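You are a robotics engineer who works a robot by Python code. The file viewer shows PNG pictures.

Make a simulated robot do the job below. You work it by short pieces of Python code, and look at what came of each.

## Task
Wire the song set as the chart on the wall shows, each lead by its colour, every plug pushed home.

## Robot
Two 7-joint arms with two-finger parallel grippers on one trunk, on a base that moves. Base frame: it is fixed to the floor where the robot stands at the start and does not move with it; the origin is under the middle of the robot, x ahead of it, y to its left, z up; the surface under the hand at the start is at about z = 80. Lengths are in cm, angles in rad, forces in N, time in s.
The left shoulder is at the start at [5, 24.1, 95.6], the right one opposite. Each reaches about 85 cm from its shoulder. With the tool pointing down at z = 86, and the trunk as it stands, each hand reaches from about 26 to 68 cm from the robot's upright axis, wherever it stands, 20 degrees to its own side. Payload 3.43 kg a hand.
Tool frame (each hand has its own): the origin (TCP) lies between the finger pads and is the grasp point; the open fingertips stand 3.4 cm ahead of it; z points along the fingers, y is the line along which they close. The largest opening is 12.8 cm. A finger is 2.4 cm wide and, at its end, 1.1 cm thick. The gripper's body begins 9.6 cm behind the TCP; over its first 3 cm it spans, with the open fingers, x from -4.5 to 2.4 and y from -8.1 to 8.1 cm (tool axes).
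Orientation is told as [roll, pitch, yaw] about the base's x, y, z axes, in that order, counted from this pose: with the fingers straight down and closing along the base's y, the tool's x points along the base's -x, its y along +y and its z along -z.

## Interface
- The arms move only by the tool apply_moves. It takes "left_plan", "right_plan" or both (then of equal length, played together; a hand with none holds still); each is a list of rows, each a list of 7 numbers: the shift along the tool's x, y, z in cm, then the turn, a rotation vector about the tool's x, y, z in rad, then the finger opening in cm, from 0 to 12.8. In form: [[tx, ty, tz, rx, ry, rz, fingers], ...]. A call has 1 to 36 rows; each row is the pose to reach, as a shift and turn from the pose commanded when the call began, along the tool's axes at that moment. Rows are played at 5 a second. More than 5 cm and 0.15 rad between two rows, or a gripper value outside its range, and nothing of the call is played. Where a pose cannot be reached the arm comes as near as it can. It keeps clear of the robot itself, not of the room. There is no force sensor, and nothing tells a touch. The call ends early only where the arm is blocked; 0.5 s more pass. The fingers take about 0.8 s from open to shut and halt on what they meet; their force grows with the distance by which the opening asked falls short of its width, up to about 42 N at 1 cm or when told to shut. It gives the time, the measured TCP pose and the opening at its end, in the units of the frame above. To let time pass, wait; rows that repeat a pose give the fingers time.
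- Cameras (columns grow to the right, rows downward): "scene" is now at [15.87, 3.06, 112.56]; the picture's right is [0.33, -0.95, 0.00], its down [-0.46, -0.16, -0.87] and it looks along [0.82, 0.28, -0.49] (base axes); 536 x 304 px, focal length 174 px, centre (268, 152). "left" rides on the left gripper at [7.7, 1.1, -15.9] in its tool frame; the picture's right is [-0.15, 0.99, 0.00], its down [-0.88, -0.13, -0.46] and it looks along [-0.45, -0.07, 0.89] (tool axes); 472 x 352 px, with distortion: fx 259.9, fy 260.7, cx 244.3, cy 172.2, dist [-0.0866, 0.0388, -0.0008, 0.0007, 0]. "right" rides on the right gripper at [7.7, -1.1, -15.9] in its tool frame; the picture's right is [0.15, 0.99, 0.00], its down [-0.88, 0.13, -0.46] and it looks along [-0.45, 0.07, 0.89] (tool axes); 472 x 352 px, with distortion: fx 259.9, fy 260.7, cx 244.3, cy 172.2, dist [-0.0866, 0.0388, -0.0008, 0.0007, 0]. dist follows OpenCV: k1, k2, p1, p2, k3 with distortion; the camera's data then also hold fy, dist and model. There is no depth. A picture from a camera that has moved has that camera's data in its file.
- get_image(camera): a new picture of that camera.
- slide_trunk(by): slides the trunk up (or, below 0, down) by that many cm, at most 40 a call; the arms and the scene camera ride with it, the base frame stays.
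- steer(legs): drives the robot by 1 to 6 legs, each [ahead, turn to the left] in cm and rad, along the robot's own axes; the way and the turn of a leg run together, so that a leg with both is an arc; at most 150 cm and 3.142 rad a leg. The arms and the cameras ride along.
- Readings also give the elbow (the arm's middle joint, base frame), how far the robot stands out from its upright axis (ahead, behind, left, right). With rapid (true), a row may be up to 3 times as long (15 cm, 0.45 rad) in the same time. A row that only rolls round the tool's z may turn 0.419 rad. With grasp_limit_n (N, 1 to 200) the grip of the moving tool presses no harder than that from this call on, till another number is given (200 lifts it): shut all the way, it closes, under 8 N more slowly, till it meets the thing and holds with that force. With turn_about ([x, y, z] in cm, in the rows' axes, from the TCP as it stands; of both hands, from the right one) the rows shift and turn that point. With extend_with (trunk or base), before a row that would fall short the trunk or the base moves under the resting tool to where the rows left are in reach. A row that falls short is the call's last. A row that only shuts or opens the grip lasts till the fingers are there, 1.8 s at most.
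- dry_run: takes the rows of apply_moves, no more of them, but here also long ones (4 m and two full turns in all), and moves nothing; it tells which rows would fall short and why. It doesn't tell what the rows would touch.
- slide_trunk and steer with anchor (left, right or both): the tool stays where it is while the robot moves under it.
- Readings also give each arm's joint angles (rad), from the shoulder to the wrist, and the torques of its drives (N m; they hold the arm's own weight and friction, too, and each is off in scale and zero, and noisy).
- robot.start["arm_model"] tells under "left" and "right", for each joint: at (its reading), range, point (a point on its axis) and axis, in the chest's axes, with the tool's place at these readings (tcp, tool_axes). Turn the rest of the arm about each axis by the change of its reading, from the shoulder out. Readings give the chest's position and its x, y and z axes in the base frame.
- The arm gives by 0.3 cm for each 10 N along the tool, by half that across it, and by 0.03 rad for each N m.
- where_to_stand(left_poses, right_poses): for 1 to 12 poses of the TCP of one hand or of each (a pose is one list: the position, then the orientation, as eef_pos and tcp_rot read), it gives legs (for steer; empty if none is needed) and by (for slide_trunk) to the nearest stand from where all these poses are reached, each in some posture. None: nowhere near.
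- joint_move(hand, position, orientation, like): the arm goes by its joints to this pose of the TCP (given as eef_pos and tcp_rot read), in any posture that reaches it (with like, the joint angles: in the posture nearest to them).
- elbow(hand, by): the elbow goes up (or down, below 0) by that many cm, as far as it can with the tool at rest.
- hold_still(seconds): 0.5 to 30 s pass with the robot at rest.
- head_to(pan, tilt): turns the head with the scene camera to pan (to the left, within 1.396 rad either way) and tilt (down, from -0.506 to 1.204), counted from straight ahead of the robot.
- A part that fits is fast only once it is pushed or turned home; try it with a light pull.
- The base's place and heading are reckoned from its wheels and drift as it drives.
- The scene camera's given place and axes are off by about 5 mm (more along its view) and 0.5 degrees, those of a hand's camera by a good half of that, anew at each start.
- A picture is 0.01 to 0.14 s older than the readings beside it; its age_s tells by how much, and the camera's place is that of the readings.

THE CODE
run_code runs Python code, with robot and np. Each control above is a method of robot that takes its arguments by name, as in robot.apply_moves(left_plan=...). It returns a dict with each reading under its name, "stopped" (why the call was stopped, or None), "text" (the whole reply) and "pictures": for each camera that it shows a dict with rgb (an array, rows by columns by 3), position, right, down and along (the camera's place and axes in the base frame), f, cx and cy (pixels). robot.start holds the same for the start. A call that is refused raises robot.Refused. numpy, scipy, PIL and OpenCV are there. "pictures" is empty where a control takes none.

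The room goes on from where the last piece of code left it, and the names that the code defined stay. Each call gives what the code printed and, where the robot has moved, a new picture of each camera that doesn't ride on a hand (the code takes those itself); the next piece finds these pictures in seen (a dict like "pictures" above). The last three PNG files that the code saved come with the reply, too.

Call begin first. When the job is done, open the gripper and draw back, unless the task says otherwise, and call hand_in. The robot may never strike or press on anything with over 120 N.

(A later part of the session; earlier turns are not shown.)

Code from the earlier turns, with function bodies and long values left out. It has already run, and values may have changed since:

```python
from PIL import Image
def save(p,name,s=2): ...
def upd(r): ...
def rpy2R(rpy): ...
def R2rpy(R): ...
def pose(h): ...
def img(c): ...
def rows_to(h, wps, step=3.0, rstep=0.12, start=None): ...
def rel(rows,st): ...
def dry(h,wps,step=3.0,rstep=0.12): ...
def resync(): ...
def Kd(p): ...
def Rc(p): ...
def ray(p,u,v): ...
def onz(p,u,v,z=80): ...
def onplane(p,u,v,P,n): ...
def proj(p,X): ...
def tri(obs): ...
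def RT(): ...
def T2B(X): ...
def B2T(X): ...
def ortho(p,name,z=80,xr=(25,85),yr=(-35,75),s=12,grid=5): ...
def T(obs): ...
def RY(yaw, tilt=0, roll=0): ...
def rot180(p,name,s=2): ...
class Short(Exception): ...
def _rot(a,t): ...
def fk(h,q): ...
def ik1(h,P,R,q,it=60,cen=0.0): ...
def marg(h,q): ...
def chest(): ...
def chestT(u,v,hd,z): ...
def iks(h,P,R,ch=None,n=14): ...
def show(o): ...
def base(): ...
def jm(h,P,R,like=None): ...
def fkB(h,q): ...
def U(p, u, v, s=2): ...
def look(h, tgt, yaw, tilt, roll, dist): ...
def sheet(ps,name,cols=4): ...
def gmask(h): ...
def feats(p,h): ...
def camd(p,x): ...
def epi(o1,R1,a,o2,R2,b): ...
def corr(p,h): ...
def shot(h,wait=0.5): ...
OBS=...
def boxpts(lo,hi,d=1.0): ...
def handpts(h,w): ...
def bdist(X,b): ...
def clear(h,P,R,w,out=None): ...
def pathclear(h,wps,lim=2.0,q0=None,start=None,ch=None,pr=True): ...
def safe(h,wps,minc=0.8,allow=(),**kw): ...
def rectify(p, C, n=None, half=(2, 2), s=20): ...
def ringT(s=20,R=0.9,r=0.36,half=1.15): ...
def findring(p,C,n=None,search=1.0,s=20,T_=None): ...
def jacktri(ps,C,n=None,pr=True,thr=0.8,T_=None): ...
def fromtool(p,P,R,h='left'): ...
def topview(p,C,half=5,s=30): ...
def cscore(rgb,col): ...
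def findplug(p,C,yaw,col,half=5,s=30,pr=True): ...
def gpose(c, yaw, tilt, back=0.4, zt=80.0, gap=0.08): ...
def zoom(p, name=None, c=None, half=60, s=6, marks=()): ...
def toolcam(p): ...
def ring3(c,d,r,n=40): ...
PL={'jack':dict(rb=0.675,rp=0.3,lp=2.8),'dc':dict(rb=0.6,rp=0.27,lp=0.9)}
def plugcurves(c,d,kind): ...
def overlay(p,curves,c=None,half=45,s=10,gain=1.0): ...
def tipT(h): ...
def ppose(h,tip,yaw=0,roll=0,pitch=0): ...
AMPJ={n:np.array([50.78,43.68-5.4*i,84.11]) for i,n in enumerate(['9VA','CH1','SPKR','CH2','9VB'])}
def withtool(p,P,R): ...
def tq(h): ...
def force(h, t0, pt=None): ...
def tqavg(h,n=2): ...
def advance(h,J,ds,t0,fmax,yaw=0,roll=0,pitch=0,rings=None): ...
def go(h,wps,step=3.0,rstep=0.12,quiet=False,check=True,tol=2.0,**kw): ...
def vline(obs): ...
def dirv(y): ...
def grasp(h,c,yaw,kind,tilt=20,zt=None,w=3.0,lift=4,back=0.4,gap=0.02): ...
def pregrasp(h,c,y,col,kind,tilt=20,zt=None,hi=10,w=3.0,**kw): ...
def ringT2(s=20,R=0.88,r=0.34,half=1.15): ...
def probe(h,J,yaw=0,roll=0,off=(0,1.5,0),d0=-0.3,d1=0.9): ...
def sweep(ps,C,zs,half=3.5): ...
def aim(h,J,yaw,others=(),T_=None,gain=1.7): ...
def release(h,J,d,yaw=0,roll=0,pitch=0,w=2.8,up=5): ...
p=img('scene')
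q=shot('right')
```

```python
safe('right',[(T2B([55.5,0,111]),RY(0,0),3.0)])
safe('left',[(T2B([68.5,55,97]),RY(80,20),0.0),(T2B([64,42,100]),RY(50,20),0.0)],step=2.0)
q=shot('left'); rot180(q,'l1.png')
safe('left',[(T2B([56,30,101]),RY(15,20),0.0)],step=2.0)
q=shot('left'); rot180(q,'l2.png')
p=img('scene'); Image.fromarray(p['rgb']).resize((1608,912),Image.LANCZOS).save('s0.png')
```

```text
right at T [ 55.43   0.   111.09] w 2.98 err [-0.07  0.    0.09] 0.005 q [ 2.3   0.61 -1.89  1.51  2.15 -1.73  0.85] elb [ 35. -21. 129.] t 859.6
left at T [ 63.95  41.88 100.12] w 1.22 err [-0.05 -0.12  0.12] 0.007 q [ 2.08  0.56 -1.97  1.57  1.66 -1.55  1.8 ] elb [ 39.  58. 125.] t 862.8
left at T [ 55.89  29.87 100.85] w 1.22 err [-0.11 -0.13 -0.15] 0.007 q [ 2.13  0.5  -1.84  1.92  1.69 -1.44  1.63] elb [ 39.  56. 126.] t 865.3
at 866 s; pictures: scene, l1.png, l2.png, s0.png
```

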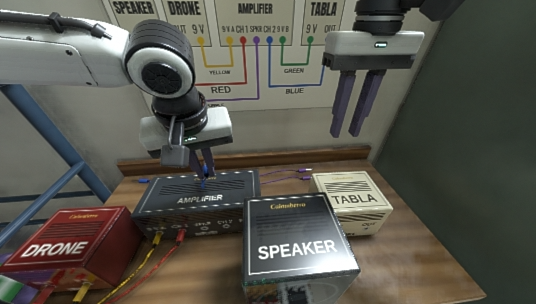

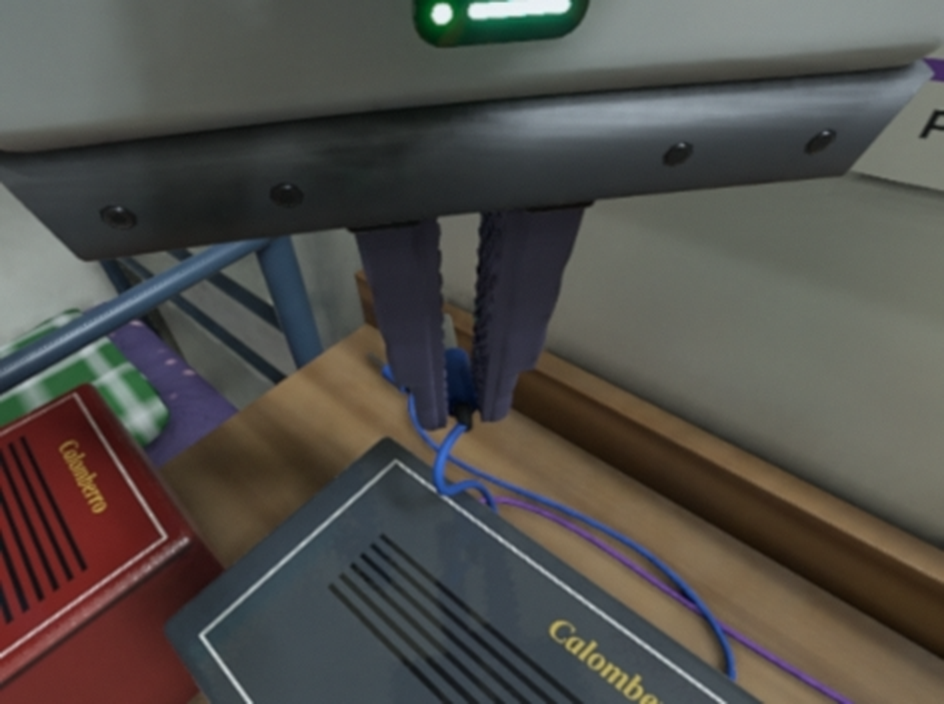

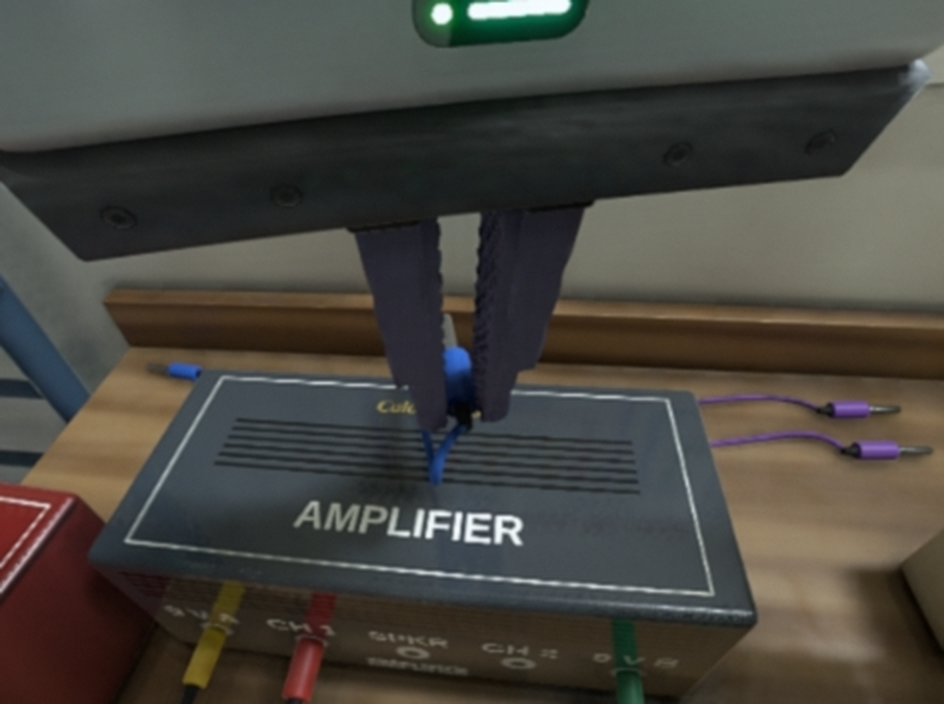

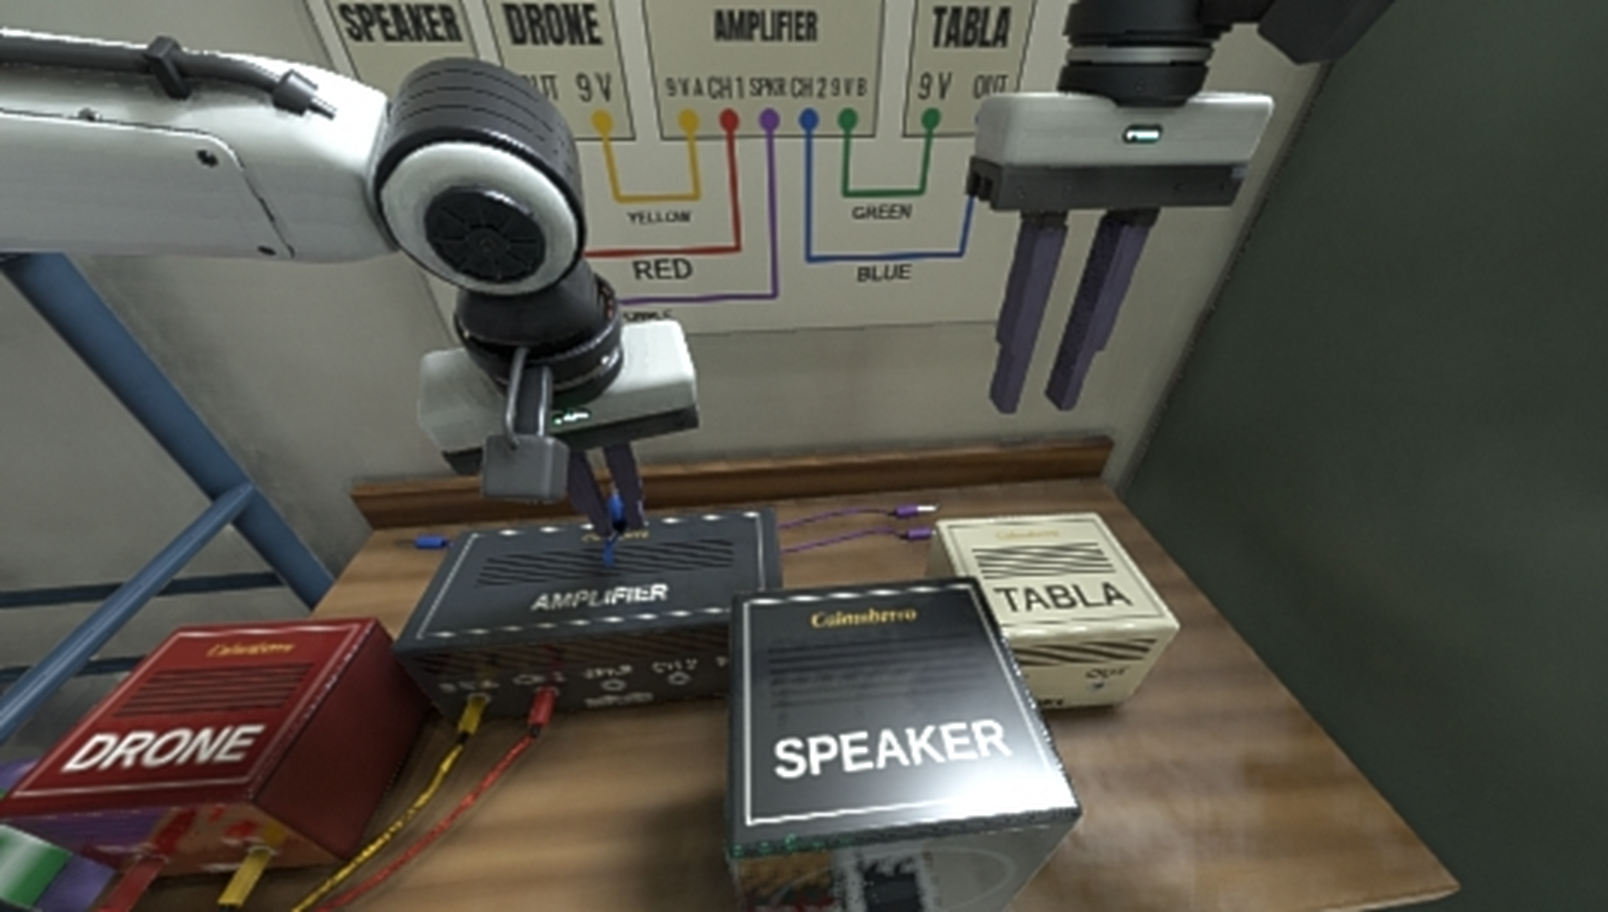

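```python
r=upd(robot.steer(legs=[[-11.5,0]],anchor='left')); print(r['stopped'],base()); resync()
J=np.array([50.85,27.1,84.09])
for roll in (-18,-22,-26,-30):
    for d in (-2,0,3.5):
        P,R=ppose('left',J+[d,0,0],0,roll); print(roll,d,clear('left',P,R,1.3) )
print(pose('left'),B2T(pose('left')[0]),B2T(pose('right')[0]))
```

```text
('finger', 'cupb'): np.float64(59.195037615514664), ('finger', 'ladder'): np.float64(36.232624803768104), ('finger', 'bunk'): np.float64(51.016815235906044), ('body', 'speaker'): np.float64(4.026895959364662), ('body', 'tabla'): np.float64(23.160967910125446), ('body', 'amp'): np.float64(2.0376931829898304), ('body', 'drone'): np.float64(9.796470652563325), ('body', 'table'): np.float64(10.811965453748456), ('body', 'lip'): np.float64(29.31788964715697), ('body', 'wall'): np.float64(30.74862674828072), ('body', 'cupb'): np.float64(59.42689595936466), ('body', 'ladder'): np.float64(29.01197868273364), ('body', 'bunk'): np.float64(43.492712718548184), ('wrist', 'speaker'): np.float64(9.539733962433633), ('wrist', 'tabla'): np.float64(29.762090841494963), ('wrist', 'amp'): np.float64(9.573351218025767), ('wrist', 'drone'): np.float64(12.161177438047277), ('wrist', 'table'): np.float64(17.782177985286467), ('wrist', 'lip'): np.float64(34.62461303896378), ('wrist', 'wall'): np.float64(32.89609730768882), ('wrist', 'cupb'): np.float64(64.93973396243364), ('wrist', 'ladder'): np.float64(26.541050124740018), ('wrist', 'bunk'): np.float64(34.793033371024016), ('cam', 'speaker'): np.float64(10.736069823857186), ('cam', 'tabla'): np.float64(31.959677514981937), ('cam', 'amp'): np.float64(14.524263736766523), ('cam', 'drone'): np.float64(14.558757241636558), ('cam', 'table'): np.float64(14.566046468300712), ('cam', 'lip'): np.float64(41.879725101098586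), ('cam', 'wall'): np.float64(42.35787719643457), ('cam', 'cupb'): np.float64(66.13606982385718), ('cam', 'ladder'): np.float64(32.78129936077422), ('cam', 'bunk'): np.float64(44.7256891725795)}
-30 -2 {('finger', 'speaker'): np.float64(3.8136542731880247), ('finger', 'tabla'): np.float64(22.366751886361136), ('finger', 'amp'): np.float64(5.603350533640544), ('finger', 'drone'): np.float64(14.837938725063326), ('finger', 'table'): np.float64(2.5227533605212074), ('finger', 'lip'): np.float64(32.20335053364054), ('finger', 'wall'): np.float64(34.90335053364054), ('finger', 'cupb'): np.float64(59.21365427318803), ('finger', 'ladder'): np.float64(35.5445590357132), ('finger', 'bunk'): np.float64(50.879159212909464), ('body', 'speaker'): np.float64(4.953304501486613), ('body', 'tabla'): np.float64(25.346585327214584), ('body', 'amp'): np.float64(6.969612806484727), ('body', 'drone'): np.float64(8.552179326969883), ('body', 'table'): np.float64(9.99668545879183), ('body', 'lip'): np.float64(34.40765717453298), ('body', 'wall'): np.float64(36.248626748280735), ('body', 'cupb'): np.float64(60.35330450148661), ('body', 'ladder'): np.float64(28.11237995190818), ('body', 'bunk'): np.float64(43.62461659622612), ('wrist', 'speaker'): np.float64(10.795616190588753), ('wrist', 'tabla'): np.float64(32.01175150016543), ('wrist', 'amp'): np.float64(12.674836552122805), ('wrist', 'drone'): np.float64(11.579513044735174), ('wrist', 'table'): np.float64(16.977061658407123), ('wrist', 'lip'): np.float64(39.2639602508048), ('wrist', 'wall'): np.float64(38.396097307688834), ('wrist', 'cupb'): np.float64(66.19561619058875), ('wrist', 'ladder'): np.float64(25.152121265756133), ('wrist', 'bunk'): np.float64(33.89240419331957), ('cam', 'speaker'): np.float64(12.353506227497093), ('cam', 'tabla'):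 np.float64(35.159238507364016), ('cam', 'amp'): np.float64(19.38909781513182), ('cam', 'drone'): np.float64(15.622165958357726), ('cam', 'table'): np.float64(14.030741263531464), ('cam', 'lip'): np.float64(46.914144845019926), ('cam', 'wall'): np.float64(47.85787719643458), ('cam', 'cupb'): np.float64(66.99482130421052), ('cam', 'ladder'): np.float64(32.71237677014829), ('cam', 'bunk'): np.float64(44.443384098108815)}
-30 0 {('finger', 'speaker'): np.float64(3.8136542731880247), ('finger', 'tabla'): np.float64(22.10061398812107), ('finger', 'amp'): np.float64(3.603350533640544), ('finger', 'drone'): np.float64(14.837938725063326), ('finger', 'table'): np.float64(2.5227533605212074), ('finger', 'lip'): np.float64(30.20335053364054), ('finger', 'wall'): np.float64(32.90335053364054), ('finger', 'cupb'): np.float64(59.21365427318803), ('finger', 'ladder'): np.float64(35.5445590357132), ('finger', 'bunk'): np.float64(50.879159212909464), ('body', 'speaker'): np.float64(4.95330450148661), ('body', 'tabla'): np.float64(24.84682179961065), ('body', 'amp'): np.float64(4.978051393787827), ('body', 'drone'): np.float64(8.552179326969888), ('body', 'table'): np.float64(9.99668545879183), ('body', 'lip'): np.float64(32.460627924411256), ('body', 'wall'): np.float64(34.24862674828073), ('body', 'cupb'): np.float64(60.353304501486605), ('body', 'ladder'): np.float64(28.11237995190819), ('body', 'bunk'): np.float64(43.624616596226126), ('wrist', 'speaker'): np.float64(10.795616190588753), ('wrist', 'tabla'): np.float64(31.478366289754256), ('wrist', 'amp'): np.float64(11.188220600908844), ('wrist', 'drone'): np.float64(10.939128574994994), ('wrist', 'table'): np.float64(16.977061658407123), ('wrist', 'lip'): np.float64(37.435555488945276), ('wrist', 'wall'): np.float64(36.39609730768883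), ('wrist', 'cupb'): np.float64(66.19561619058875), ('wrist', 'ladder'): np.float64(24.996538431738045), ('wrist', 'bunk'): np.float64(33.89240419331958), ('cam', 'speaker'): np.float64(11.809462785031547), ('cam', 'tabla'): np.float64(34.21128190698215), ('cam', 'amp'): np.float64(17.484438947218496), ('cam', 'drone'): np.float64(14.62260443439309), ('cam', 'table'): np.float64(13.89624798079548), ('cam', 'lip'): np.float64(44.99228242436441), ('cam', 'wall'): np.float64(45.85787719643457), ('cam', 'cupb'): np.float64(66.9860116716346), ('cam', 'ladder'): np.float64(32.24811575710179), ('cam', 'bunk'): np.float64(44.443384098108815)}
-30 3.5 {('finger', 'speaker'): np.float64(4.528170741133058), ('finger', 'tabla'): np.float64(22.013654273188024), ('finger', 'amp'): np.float64(0.10335053364053692), ('finger', 'drone'): np.float64(14.837938725063326), ('finger', 'table'): np.float64(2.5227533605212074), ('finger', 'lip'): np.float64(26.70335053364053), ('finger', 'wall'): np.float64(29.403350533640534), ('finger', 'cupb'): np.float64(59.21365427318803), ('finger', 'ladder'): np.float64(35.5445590357132), ('finger', 'bunk'): np.float64(50.879159212909464), ('body', 'speaker'): np.float64(4.95330450148661), ('body', 'tabla'): np.float64(24.0695274648029), ('body', 'amp'): np.float64(1.546159254807762), ('body', 'drone'): np.float64(8.552179326969888), ('body', 'table'): np.float64(9.99668545879183), ('body', 'lip'): np.float64(29.070637729659495), ('body', 'wall'): np.float64(30.748626748280728), ('body', 'cupb'): np.float64(60.353304501486605), ('body', 'ladder'): np.float64(28.11237995190819), ('body', 'bunk'): np.float64(43.624616596226126), ('wrist', 'speaker'): np.float64(10.795616190588746), ('wrist', 'tabla'): np.float64(30.83625037286838), ('wrist', 'amp'): np.float64(8.87657919860646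), ('wrist', 'drone'): np.float64(10.59190230010927), ('wrist', 'table'): np.float64(16.977061658407123), ('wrist', 'lip'): np.float64(34.28198849391417), ('wrist', 'wall'): np.float64(32.89609730768883), ('wrist', 'cupb'): np.float64(66.19561619058874), ('wrist', 'ladder'): np.float64(24.975820357244366), ('wrist', 'bunk'): np.float64(33.89240419331958), ('cam', 'speaker'): np.float64(11.586011671634594), ('cam', 'tabla'): np.float64(32.68385896245498), ('cam', 'amp'): np.float64(14.214445642513418), ('cam', 'drone'): np.float64(13.42257129128732), ('cam', 'table'): np.float64(13.89624798079548), ('cam', 'lip'): np.float64(41.64673261348035), ('cam', 'wall'): np.float64(42.357877196434565), ('cam', 'cupb'): np.float64(66.9860116716346), ('cam', 'ladder'): np.float64(31.724018940909918), ('cam', 'bunk'): np.float64(44.443384098108815)}
(array([ 60.05,  20.43, 100.91]), array([[-0.93520624, -0.09579956,  0.34089842],
       [-0.09194475,  0.99538468,  0.02748652],
       [-0.34195826, -0.00563826, -0.93969823]])) [ 55.88073962  30.01216986 100.91      ] [ 44.11157273   0.16477616 111.        ]
at 869 s; pictures: scene
```

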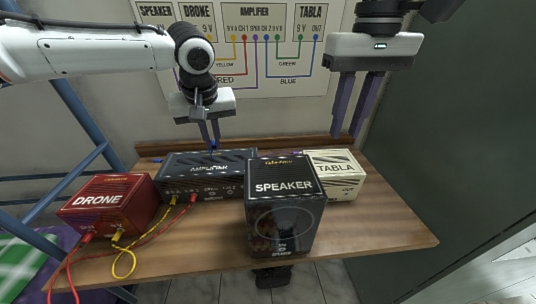

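```python
rl=-24
safe('left',[ppose('left',[54,27,96.5],0,rl),ppose('left',[47.5,27,95.5],0,rl)],step=2.0)
q=shot('left'); rot180(q,'l2.png')
safe('left',[ppose('left',[47.0,27,89],0,rl),ppose('left',J+[-3,0,0.5],0,rl)],step=1.5)
q=shot('left'); rot180(q,'l1.png')
p=img('scene'); zoom(p,'s0.png',(150,120,280,240),8) if False else Image.fromarray(p['rgb'][100:260,110:310]).resize((1200,960),Image.LANCZOS).save('s0.png')
```

```text
left at T [41.52 28.28 98.12] w 1.22 err [ 0.06  0.08 -0.08] 0.005 q [ 1.98  0.86 -1.78  2.19  1.58 -1.02  1.45] elb [ 23.  65. 120.] t 871.7
left at T [42.   28.4  87.36] w 1.22 err [0.19 0.1  0.07] 0.003 q [ 1.74  0.84 -1.92  2.19  1.21 -0.87  1.57] elb [ 25.  65. 115.] t 874.2
at 875 s; pictures: scene, l2.png, l1.png, s0.png
```

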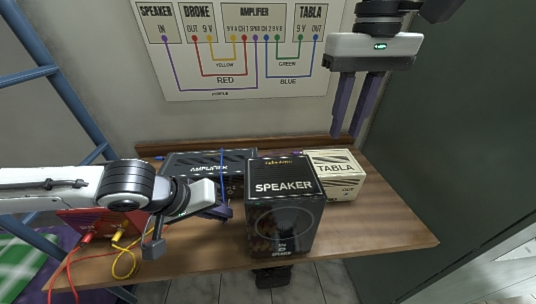

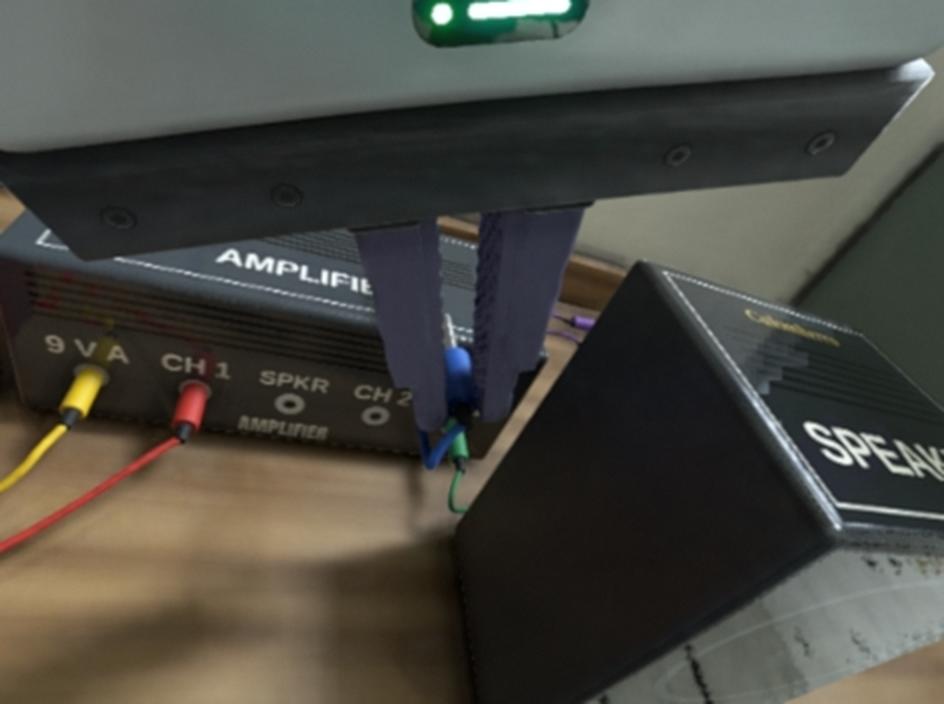

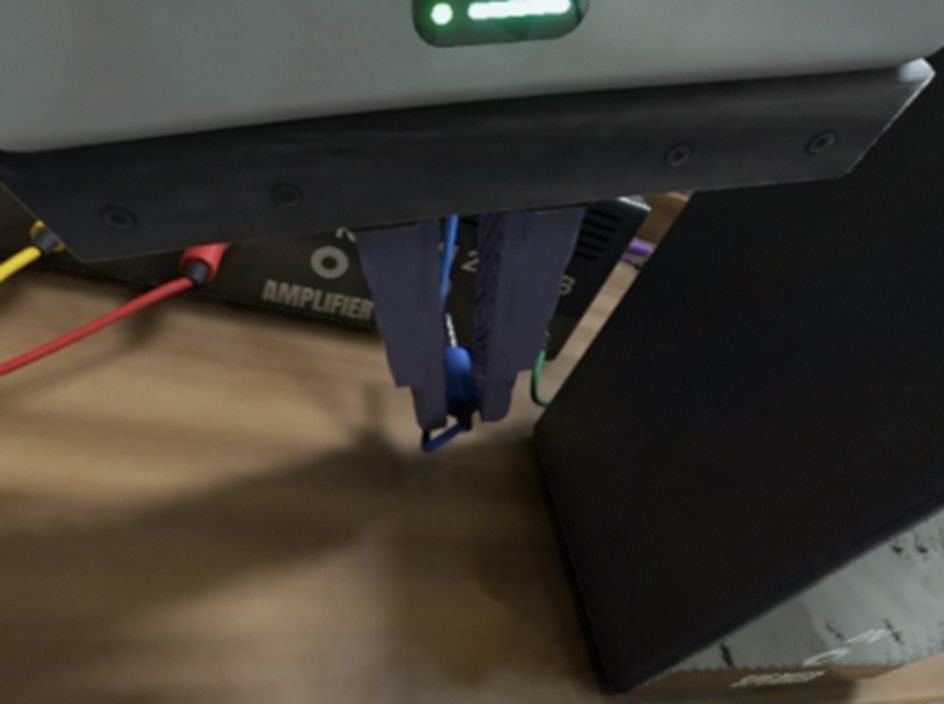

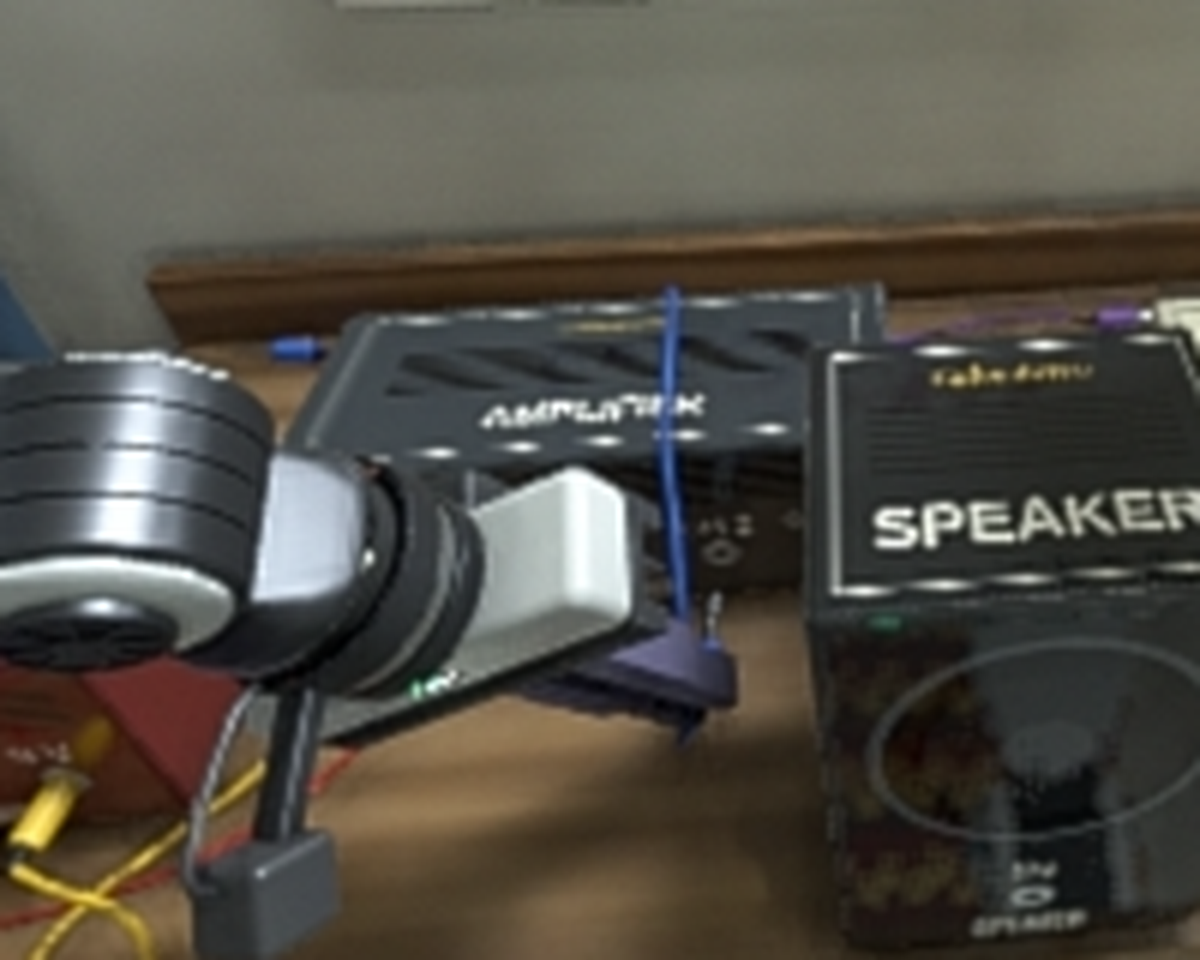

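```python
go('left',[ppose('left',J+[-1.5,0,0],0,rl),ppose('left',J+[-0.7,0,0],0,rl)],step=1.0)
p1=aim('left',J,0,others=[J+[0,5.4,0]])
rot180(p1,'l1.png')
p=img('scene'); Image.fromarray(p['rgb'][140:240,180:280]).resize((900,900),Image.LANCZOS).save('s0.png')
```

```text
left at T [44.16 28.3  86.83] w 1.22 err [ 0.06 -0.    0.04] 0.006 q [ 1.74  0.81 -1.94  2.1   1.25 -0.83  1.5 ] elb [ 26.  65. 115.] t 876.0
ring None 0
ring [ 0.    -0.027  0.104] 0.98
at 876 s; pictures: scene, l0.png, l1.png, s0.png
```

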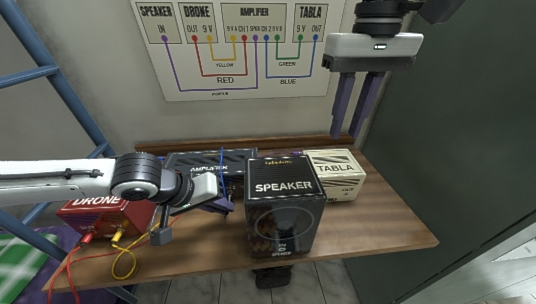

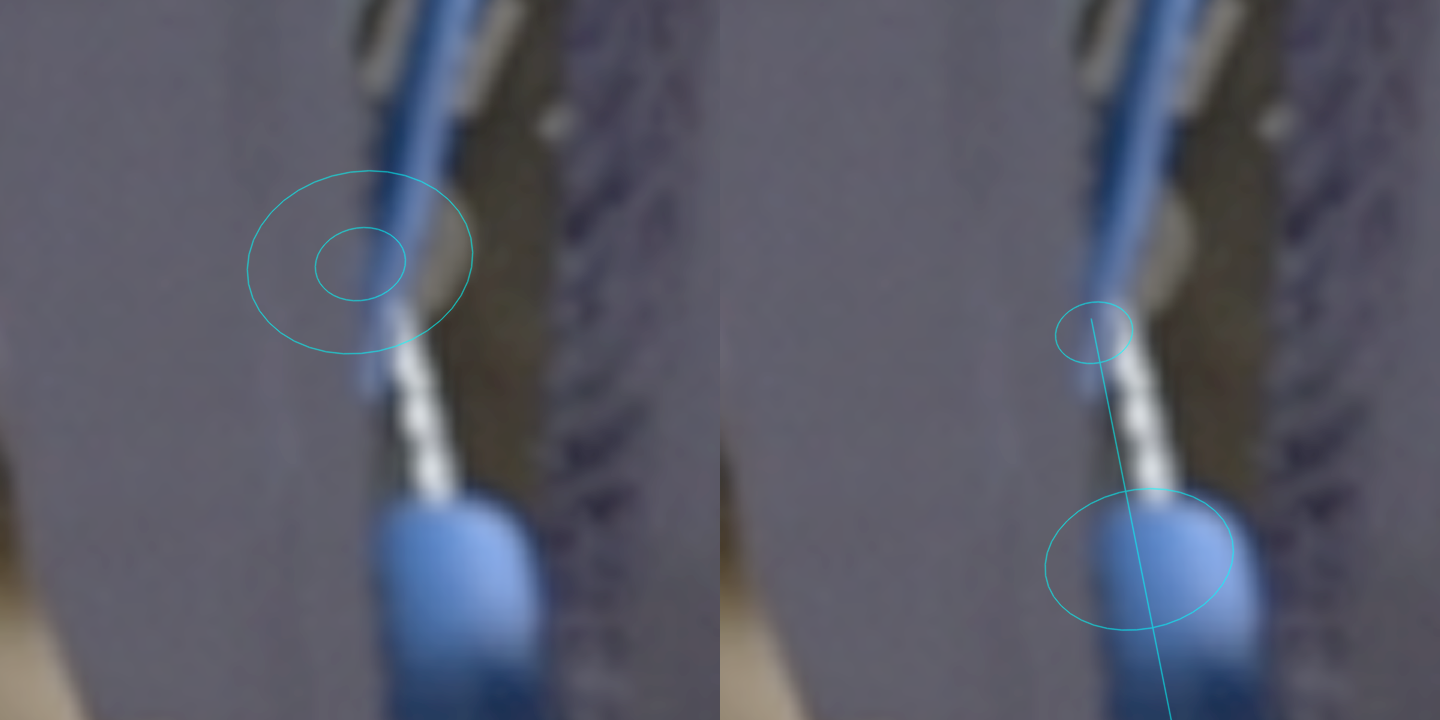

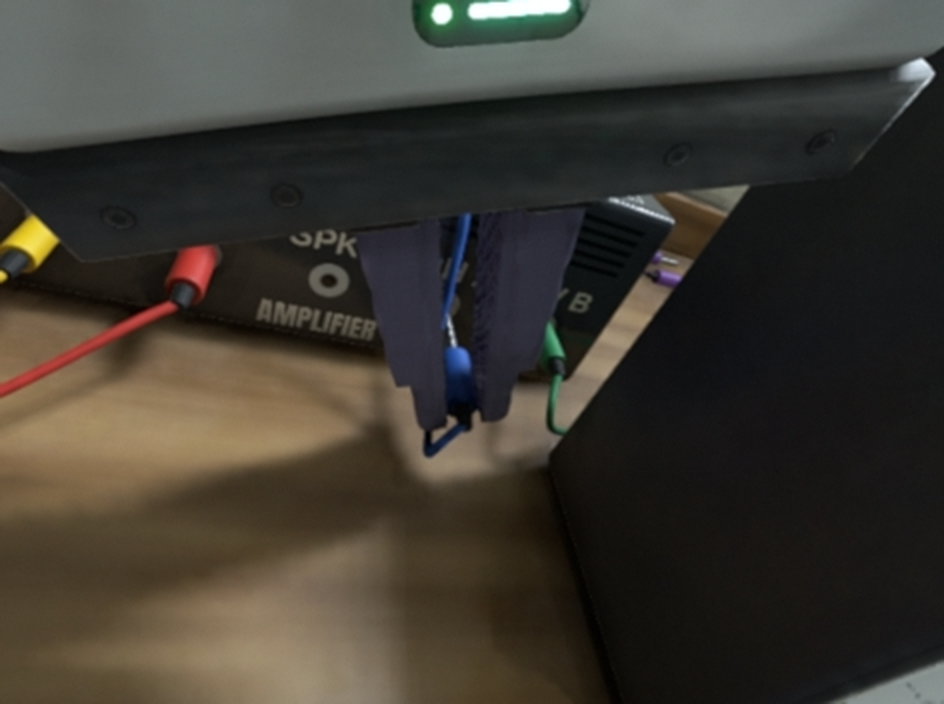

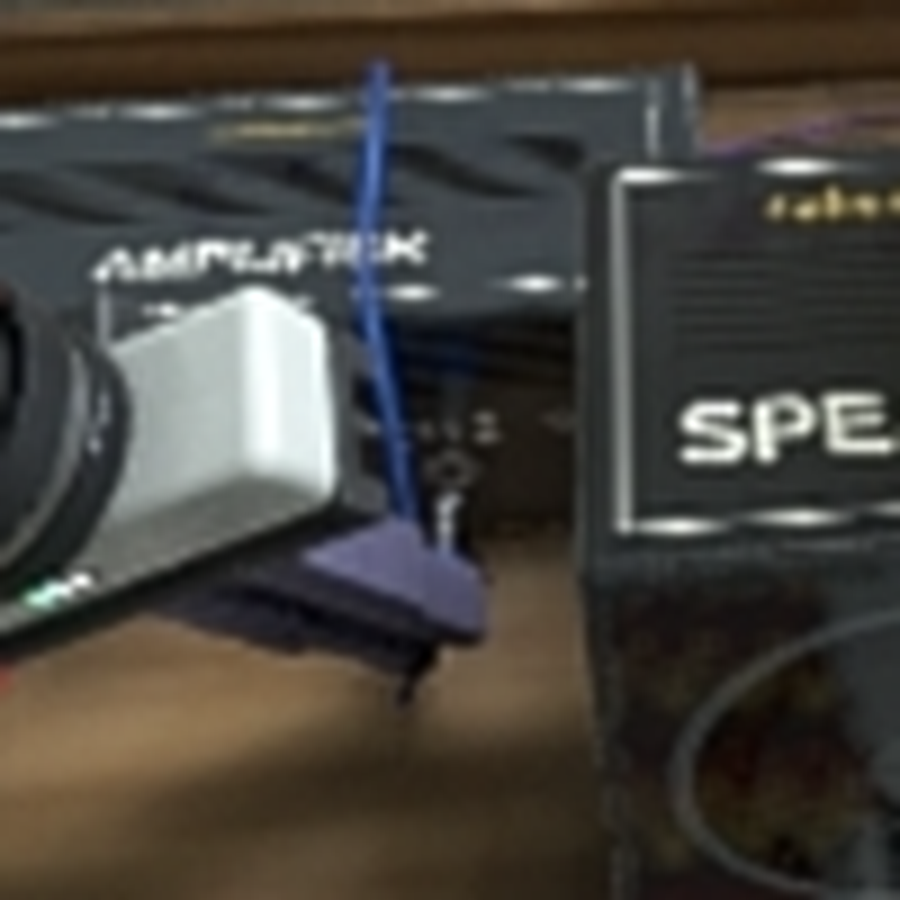

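```python
safe('left',[ppose('left',J+[-2.0,0,1.5],0,rl),ppose('left',J+[-2.0,6.5,3.5],0,rl),ppose('left',J+[-4.5,5,3],0,rl),ppose('left',J+[-3.5,0,0.5],0,rl),ppose('left',J+[-1.5,0,0.0],0,rl),ppose('left',J+[-0.7,0,0],0,rl)],step=1.2)
p1=aim('left',J,0,others=[J+[0,5.4,0]])
rot180(p1,'l1.png')
p=img('scene'); Image.fromarray(p['rgb'][140:240,180:280]).resize((900,900),Image.LANCZOS).save('s0.png')
```

```text
left at T [44.18 28.42 86.68] w 1.22 err [ 0.08  0.12 -0.11] 0.006 q [ 1.75  0.81 -1.94  2.1   1.26 -0.83  1.5 ] elb [ 26.  64. 115.] t 880.6
ring [ 0.    -0.147  0.236] 0.37
ring [ 0.    -0.121  0.166] 0.98
at 881 s; pictures: scene, l0.png, l1.png, s0.png
```

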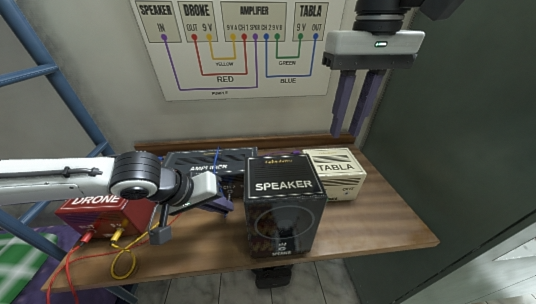

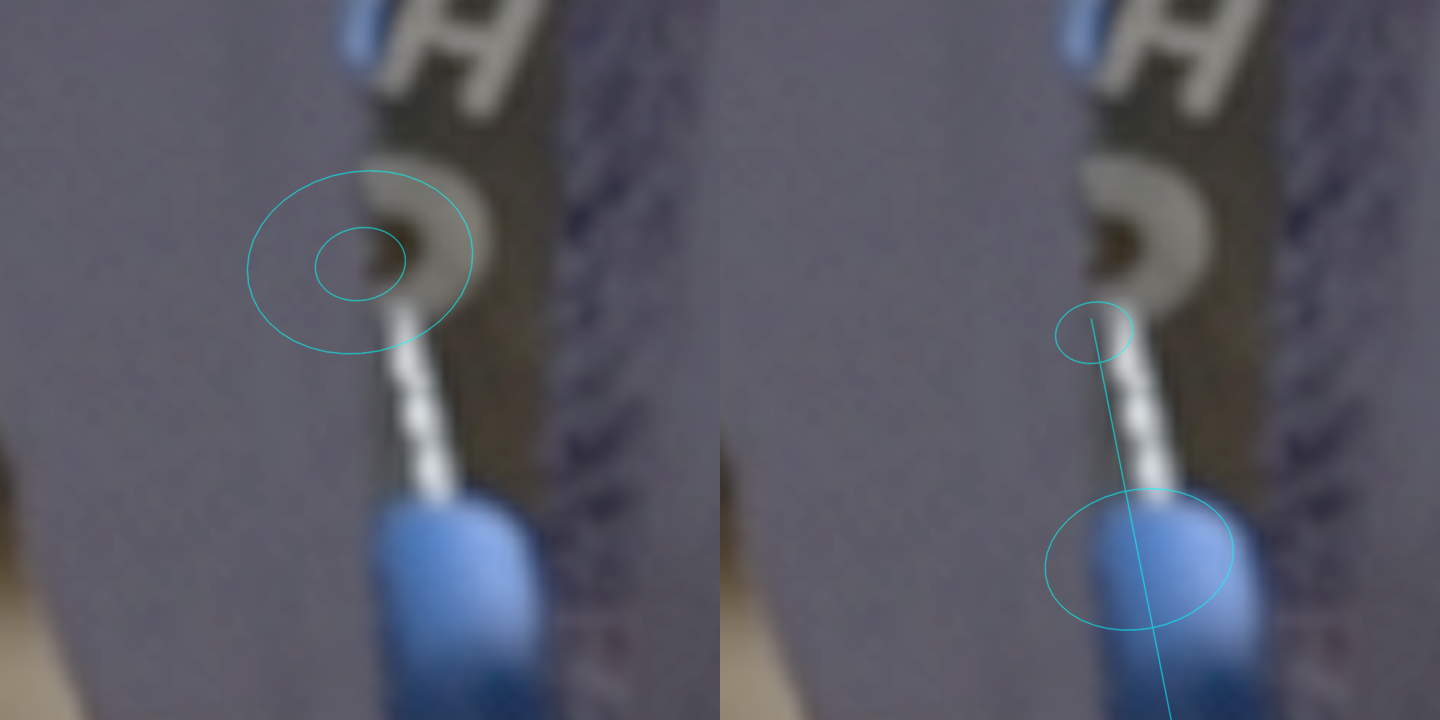

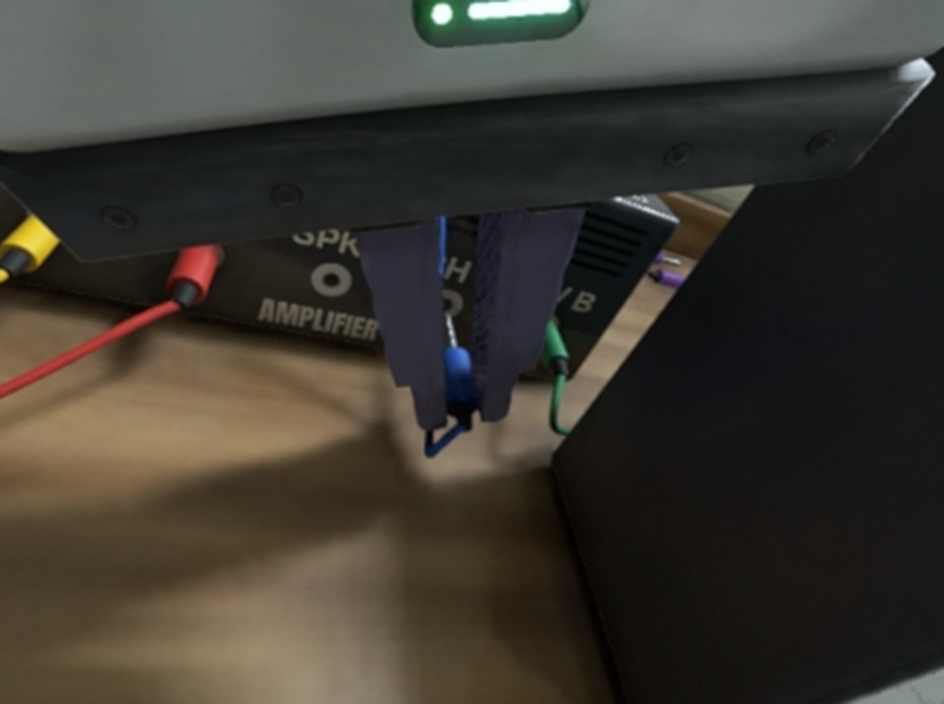

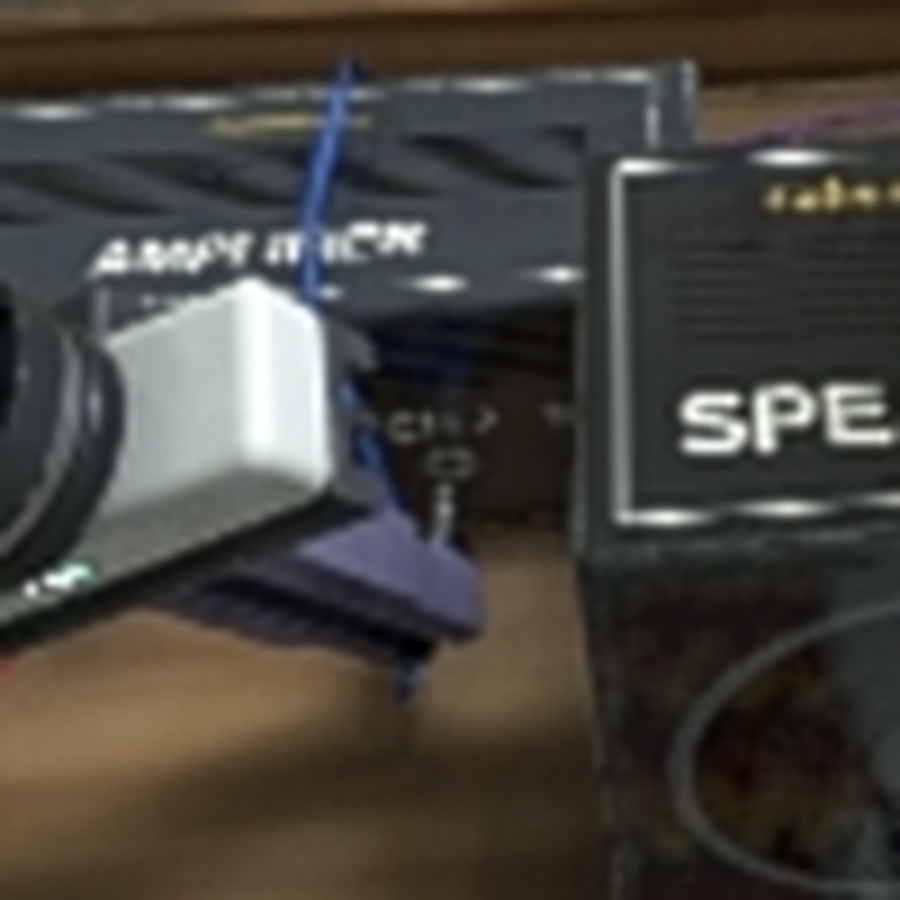

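```python
dc=probe('left',J,0,rl,off=(0,-1.4,0.2),d0=-0.4)
J=J+[dc-0.07,0,0]
go('left',[ppose('left',J+[-0.7,-0.3,0.1],0,rl),ppose('left',J+[-0.6,0,0],0,rl)],step=1.0)
p1=aim('left',J,0,others=[J+[0,5.4,0]]); print(J)
```

```text
[(-0.4, -0.0), (-0.3, 0.1), (-0.2, 0.0), (-0.1, -0.0), (-0.0, -0.1), (0.1, -0.2), (0.2, -0.1), (0.3, -0.2), (0.4, 0.6), (0.5, 0.4), (0.6, 2.4), (0.7, 6.2)] contact at 0.31
left at T [44.35 28.41 86.91] w 1.22 err [-0.1   0.11  0.12] 0.002 q [ 1.74  0.81 -1.92  2.1   1.26 -0.83  1.49] elb [ 26.  64. 115.] t 902.7
ring [ 0.    -0.097 -0.007] 0.3
ring [ 0.    -0.05  -0.066] 0.98
[51.09188313 27.1        84.09      ]
at 903 s; pictures: scene, l0.png
```

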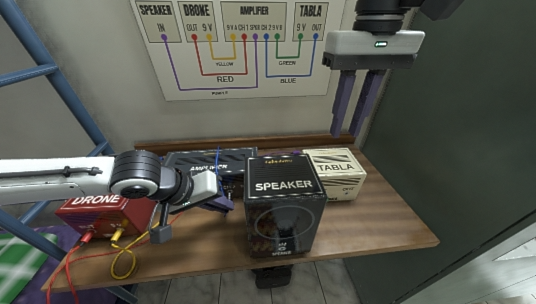

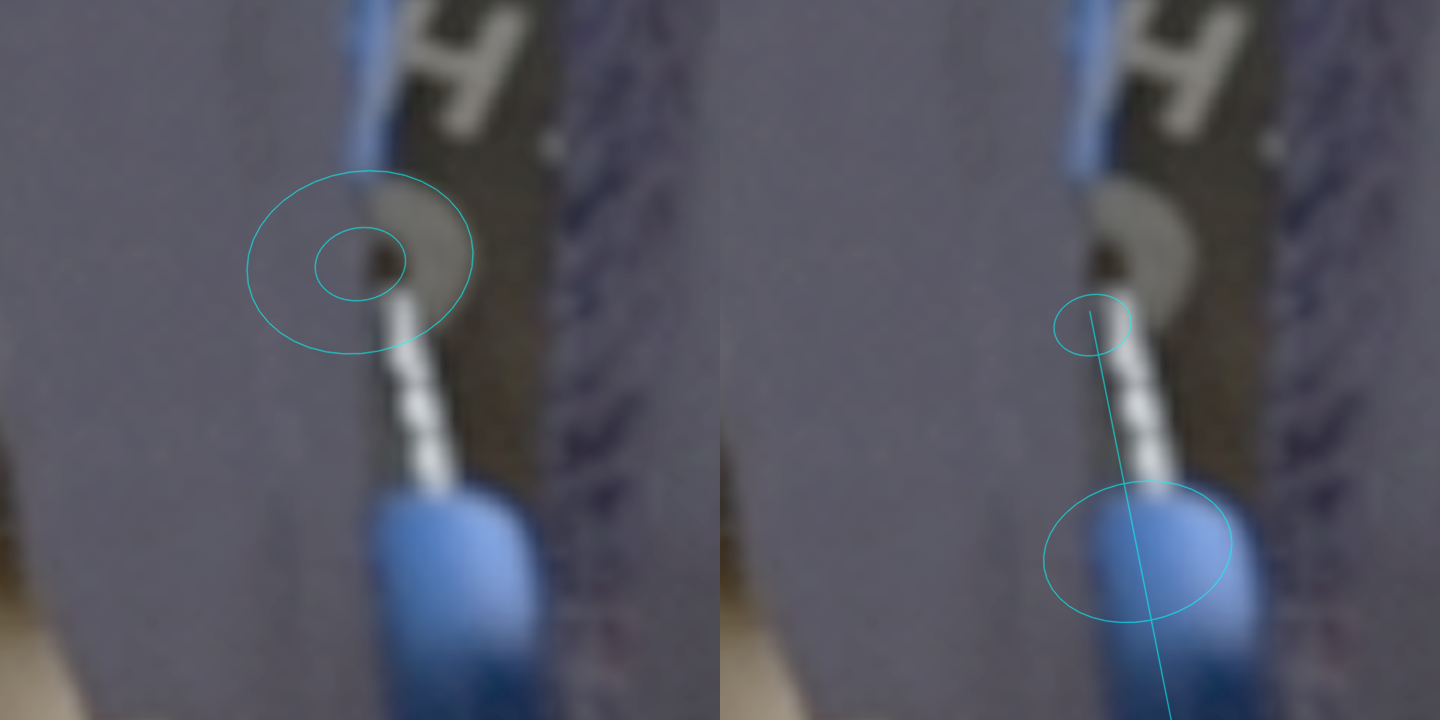

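```python
J=np.array([51.15,27.10,84.0])
go('left',[ppose('left',J+[-0.5,0,0],0,rl)],quiet=True); t0=tqavg('left')
p,d=advance('left',J,[-0.2,0,0.25,0.5,0.8,1.2,1.6,2.0],t0,7.5,yaw=0,roll=rl,rings=[J+[0,5.4,0]])
```

```text
-0.20 F [ 0.3 -0.3 -0.5] dev [-0.05  0.14  0.11] w 1.22  ring [-0.1  -0.03]
0.00 F [ 0.2 -0.  -0.2] dev [-0.01  0.15  0.07] w 1.22  ring [-0.08 -0.02]
0.25 F [ 0.3 -0.1 -0.2] dev [-0.09  0.16  0.04] w 1.22  ring [-0.05  0.03]
0.50 F [-0.8 -0.7 -1.5] dev [-0.13  0.03 -0.09] w 1.22  ring [0.02 0.11]
0.80 F [-0.6 -1.2 -1.6] dev [-0.08  0.11  0.02] w 1.22  ring [-0.    0.06]
1.20 F [-0.7 -1.4 -1. ] dev [-0.05  0.09  0.02] w 1.22  ring [-0.    0.08]
1.60 F [-4.9 -0.7  0.1] dev [-0.24  0.06  0.06] w 1.22  ring [0.02 0.23]
2.00 F [-3.6 -0.7 -0.5] dev [-0.16  0.04  0.04] w 1.22  ring [0.02 0.23]
at 913 s; pictures: scene, l0.png
```

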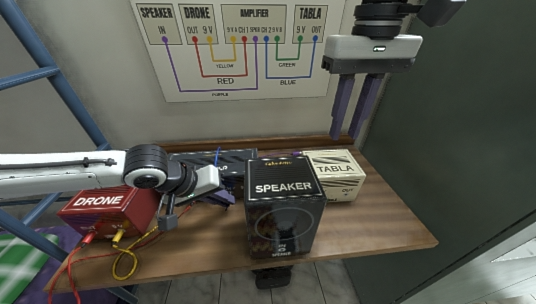

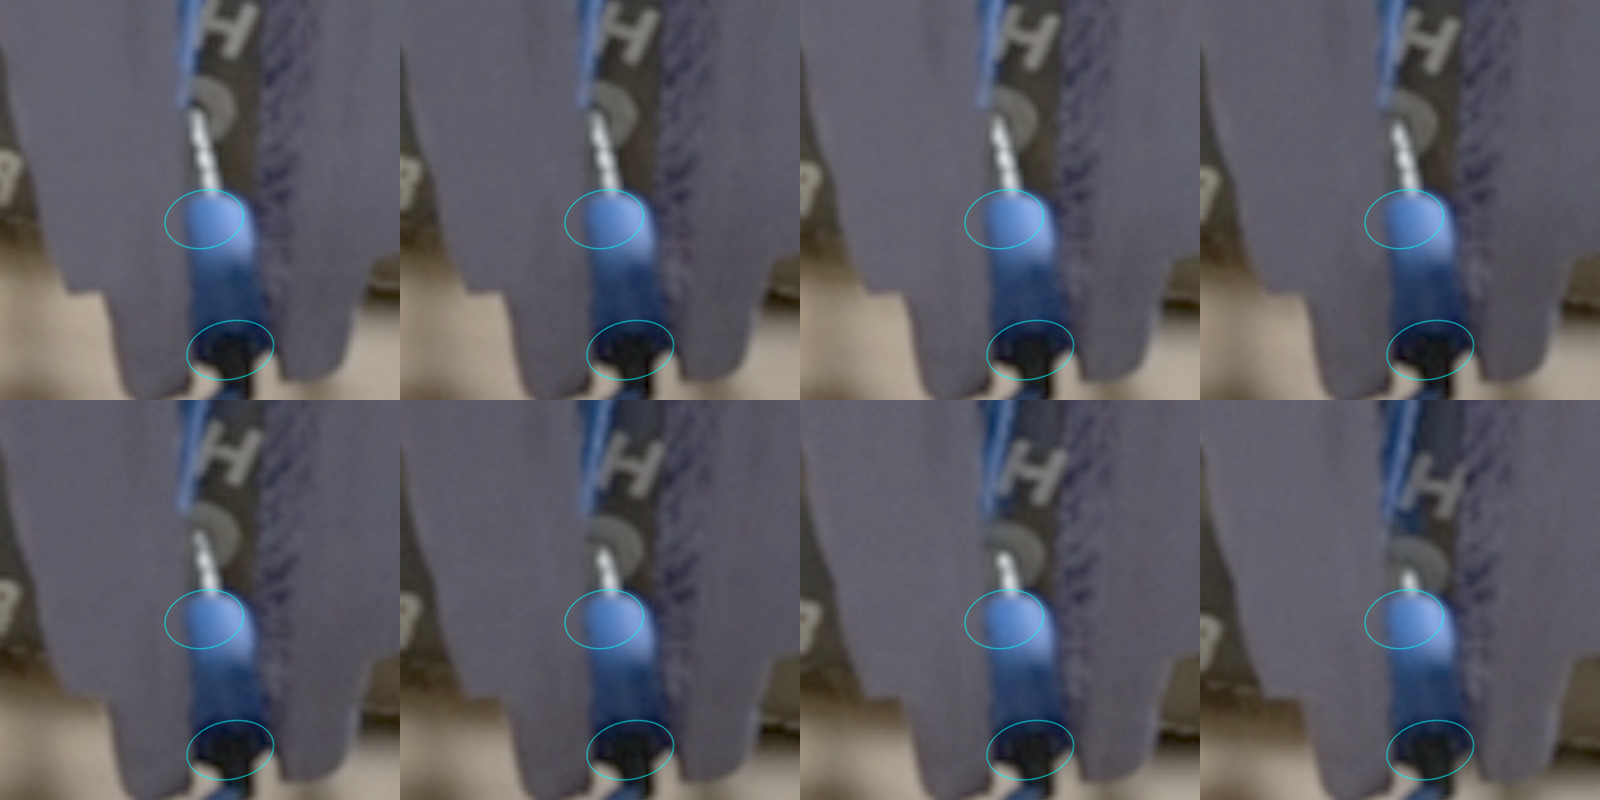

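```python
p,d=advance('left',J,[2.3,2.5,2.7,2.9,3.1,3.25,3.4,3.55,3.7],t0,14,yaw=0,roll=rl,rings=[J+[0,5.4,0]])
```

```text
2.30 F [-6.7 -0.3 -0.1] dev [-0.43  0.03  0.06] w 1.22  ring [0.05 0.38]
2.50 F [-8.2  0.2  0.1] dev [-0.48  0.06  0.04] w 1.22  ring [0.07 0.45]
2.70 F [-10.2   0.6   0.8] dev [-0.52  0.01 -0.01] w 1.22  ring [0.09 0.57]
2.90 F [-8.4  0.  -0.1] dev [-0.47  0.03 -0.03] w 1.22  ring [0.09 0.54]
3.10 F [-8.4 -0.2 -1.3] dev [-0.38 -0.13 -0.05] w 1.22  ring [0.09 0.53]
3.25 F [-8.  -0.3 -0.7] dev [-0.43 -0.08 -0.03] w 1.22  ring [0.09 0.5 ]
3.40 F [-8.6  0.2  0.3] dev [-0.6   0.08 -0.11] w 1.22  ring [0.09 0.51]
3.55 F [-8.4 -0.1 -0.2] dev [-0.61 -0.04 -0.06] w 1.22  ring [0.09 0.52]
3.70 F [-10.2   0.1   0.3] dev [-0.57  0.07 -0.1 ] w 1.22  ring [0.1 0.6]
at 922 s; pictures: scene, l0.png
```

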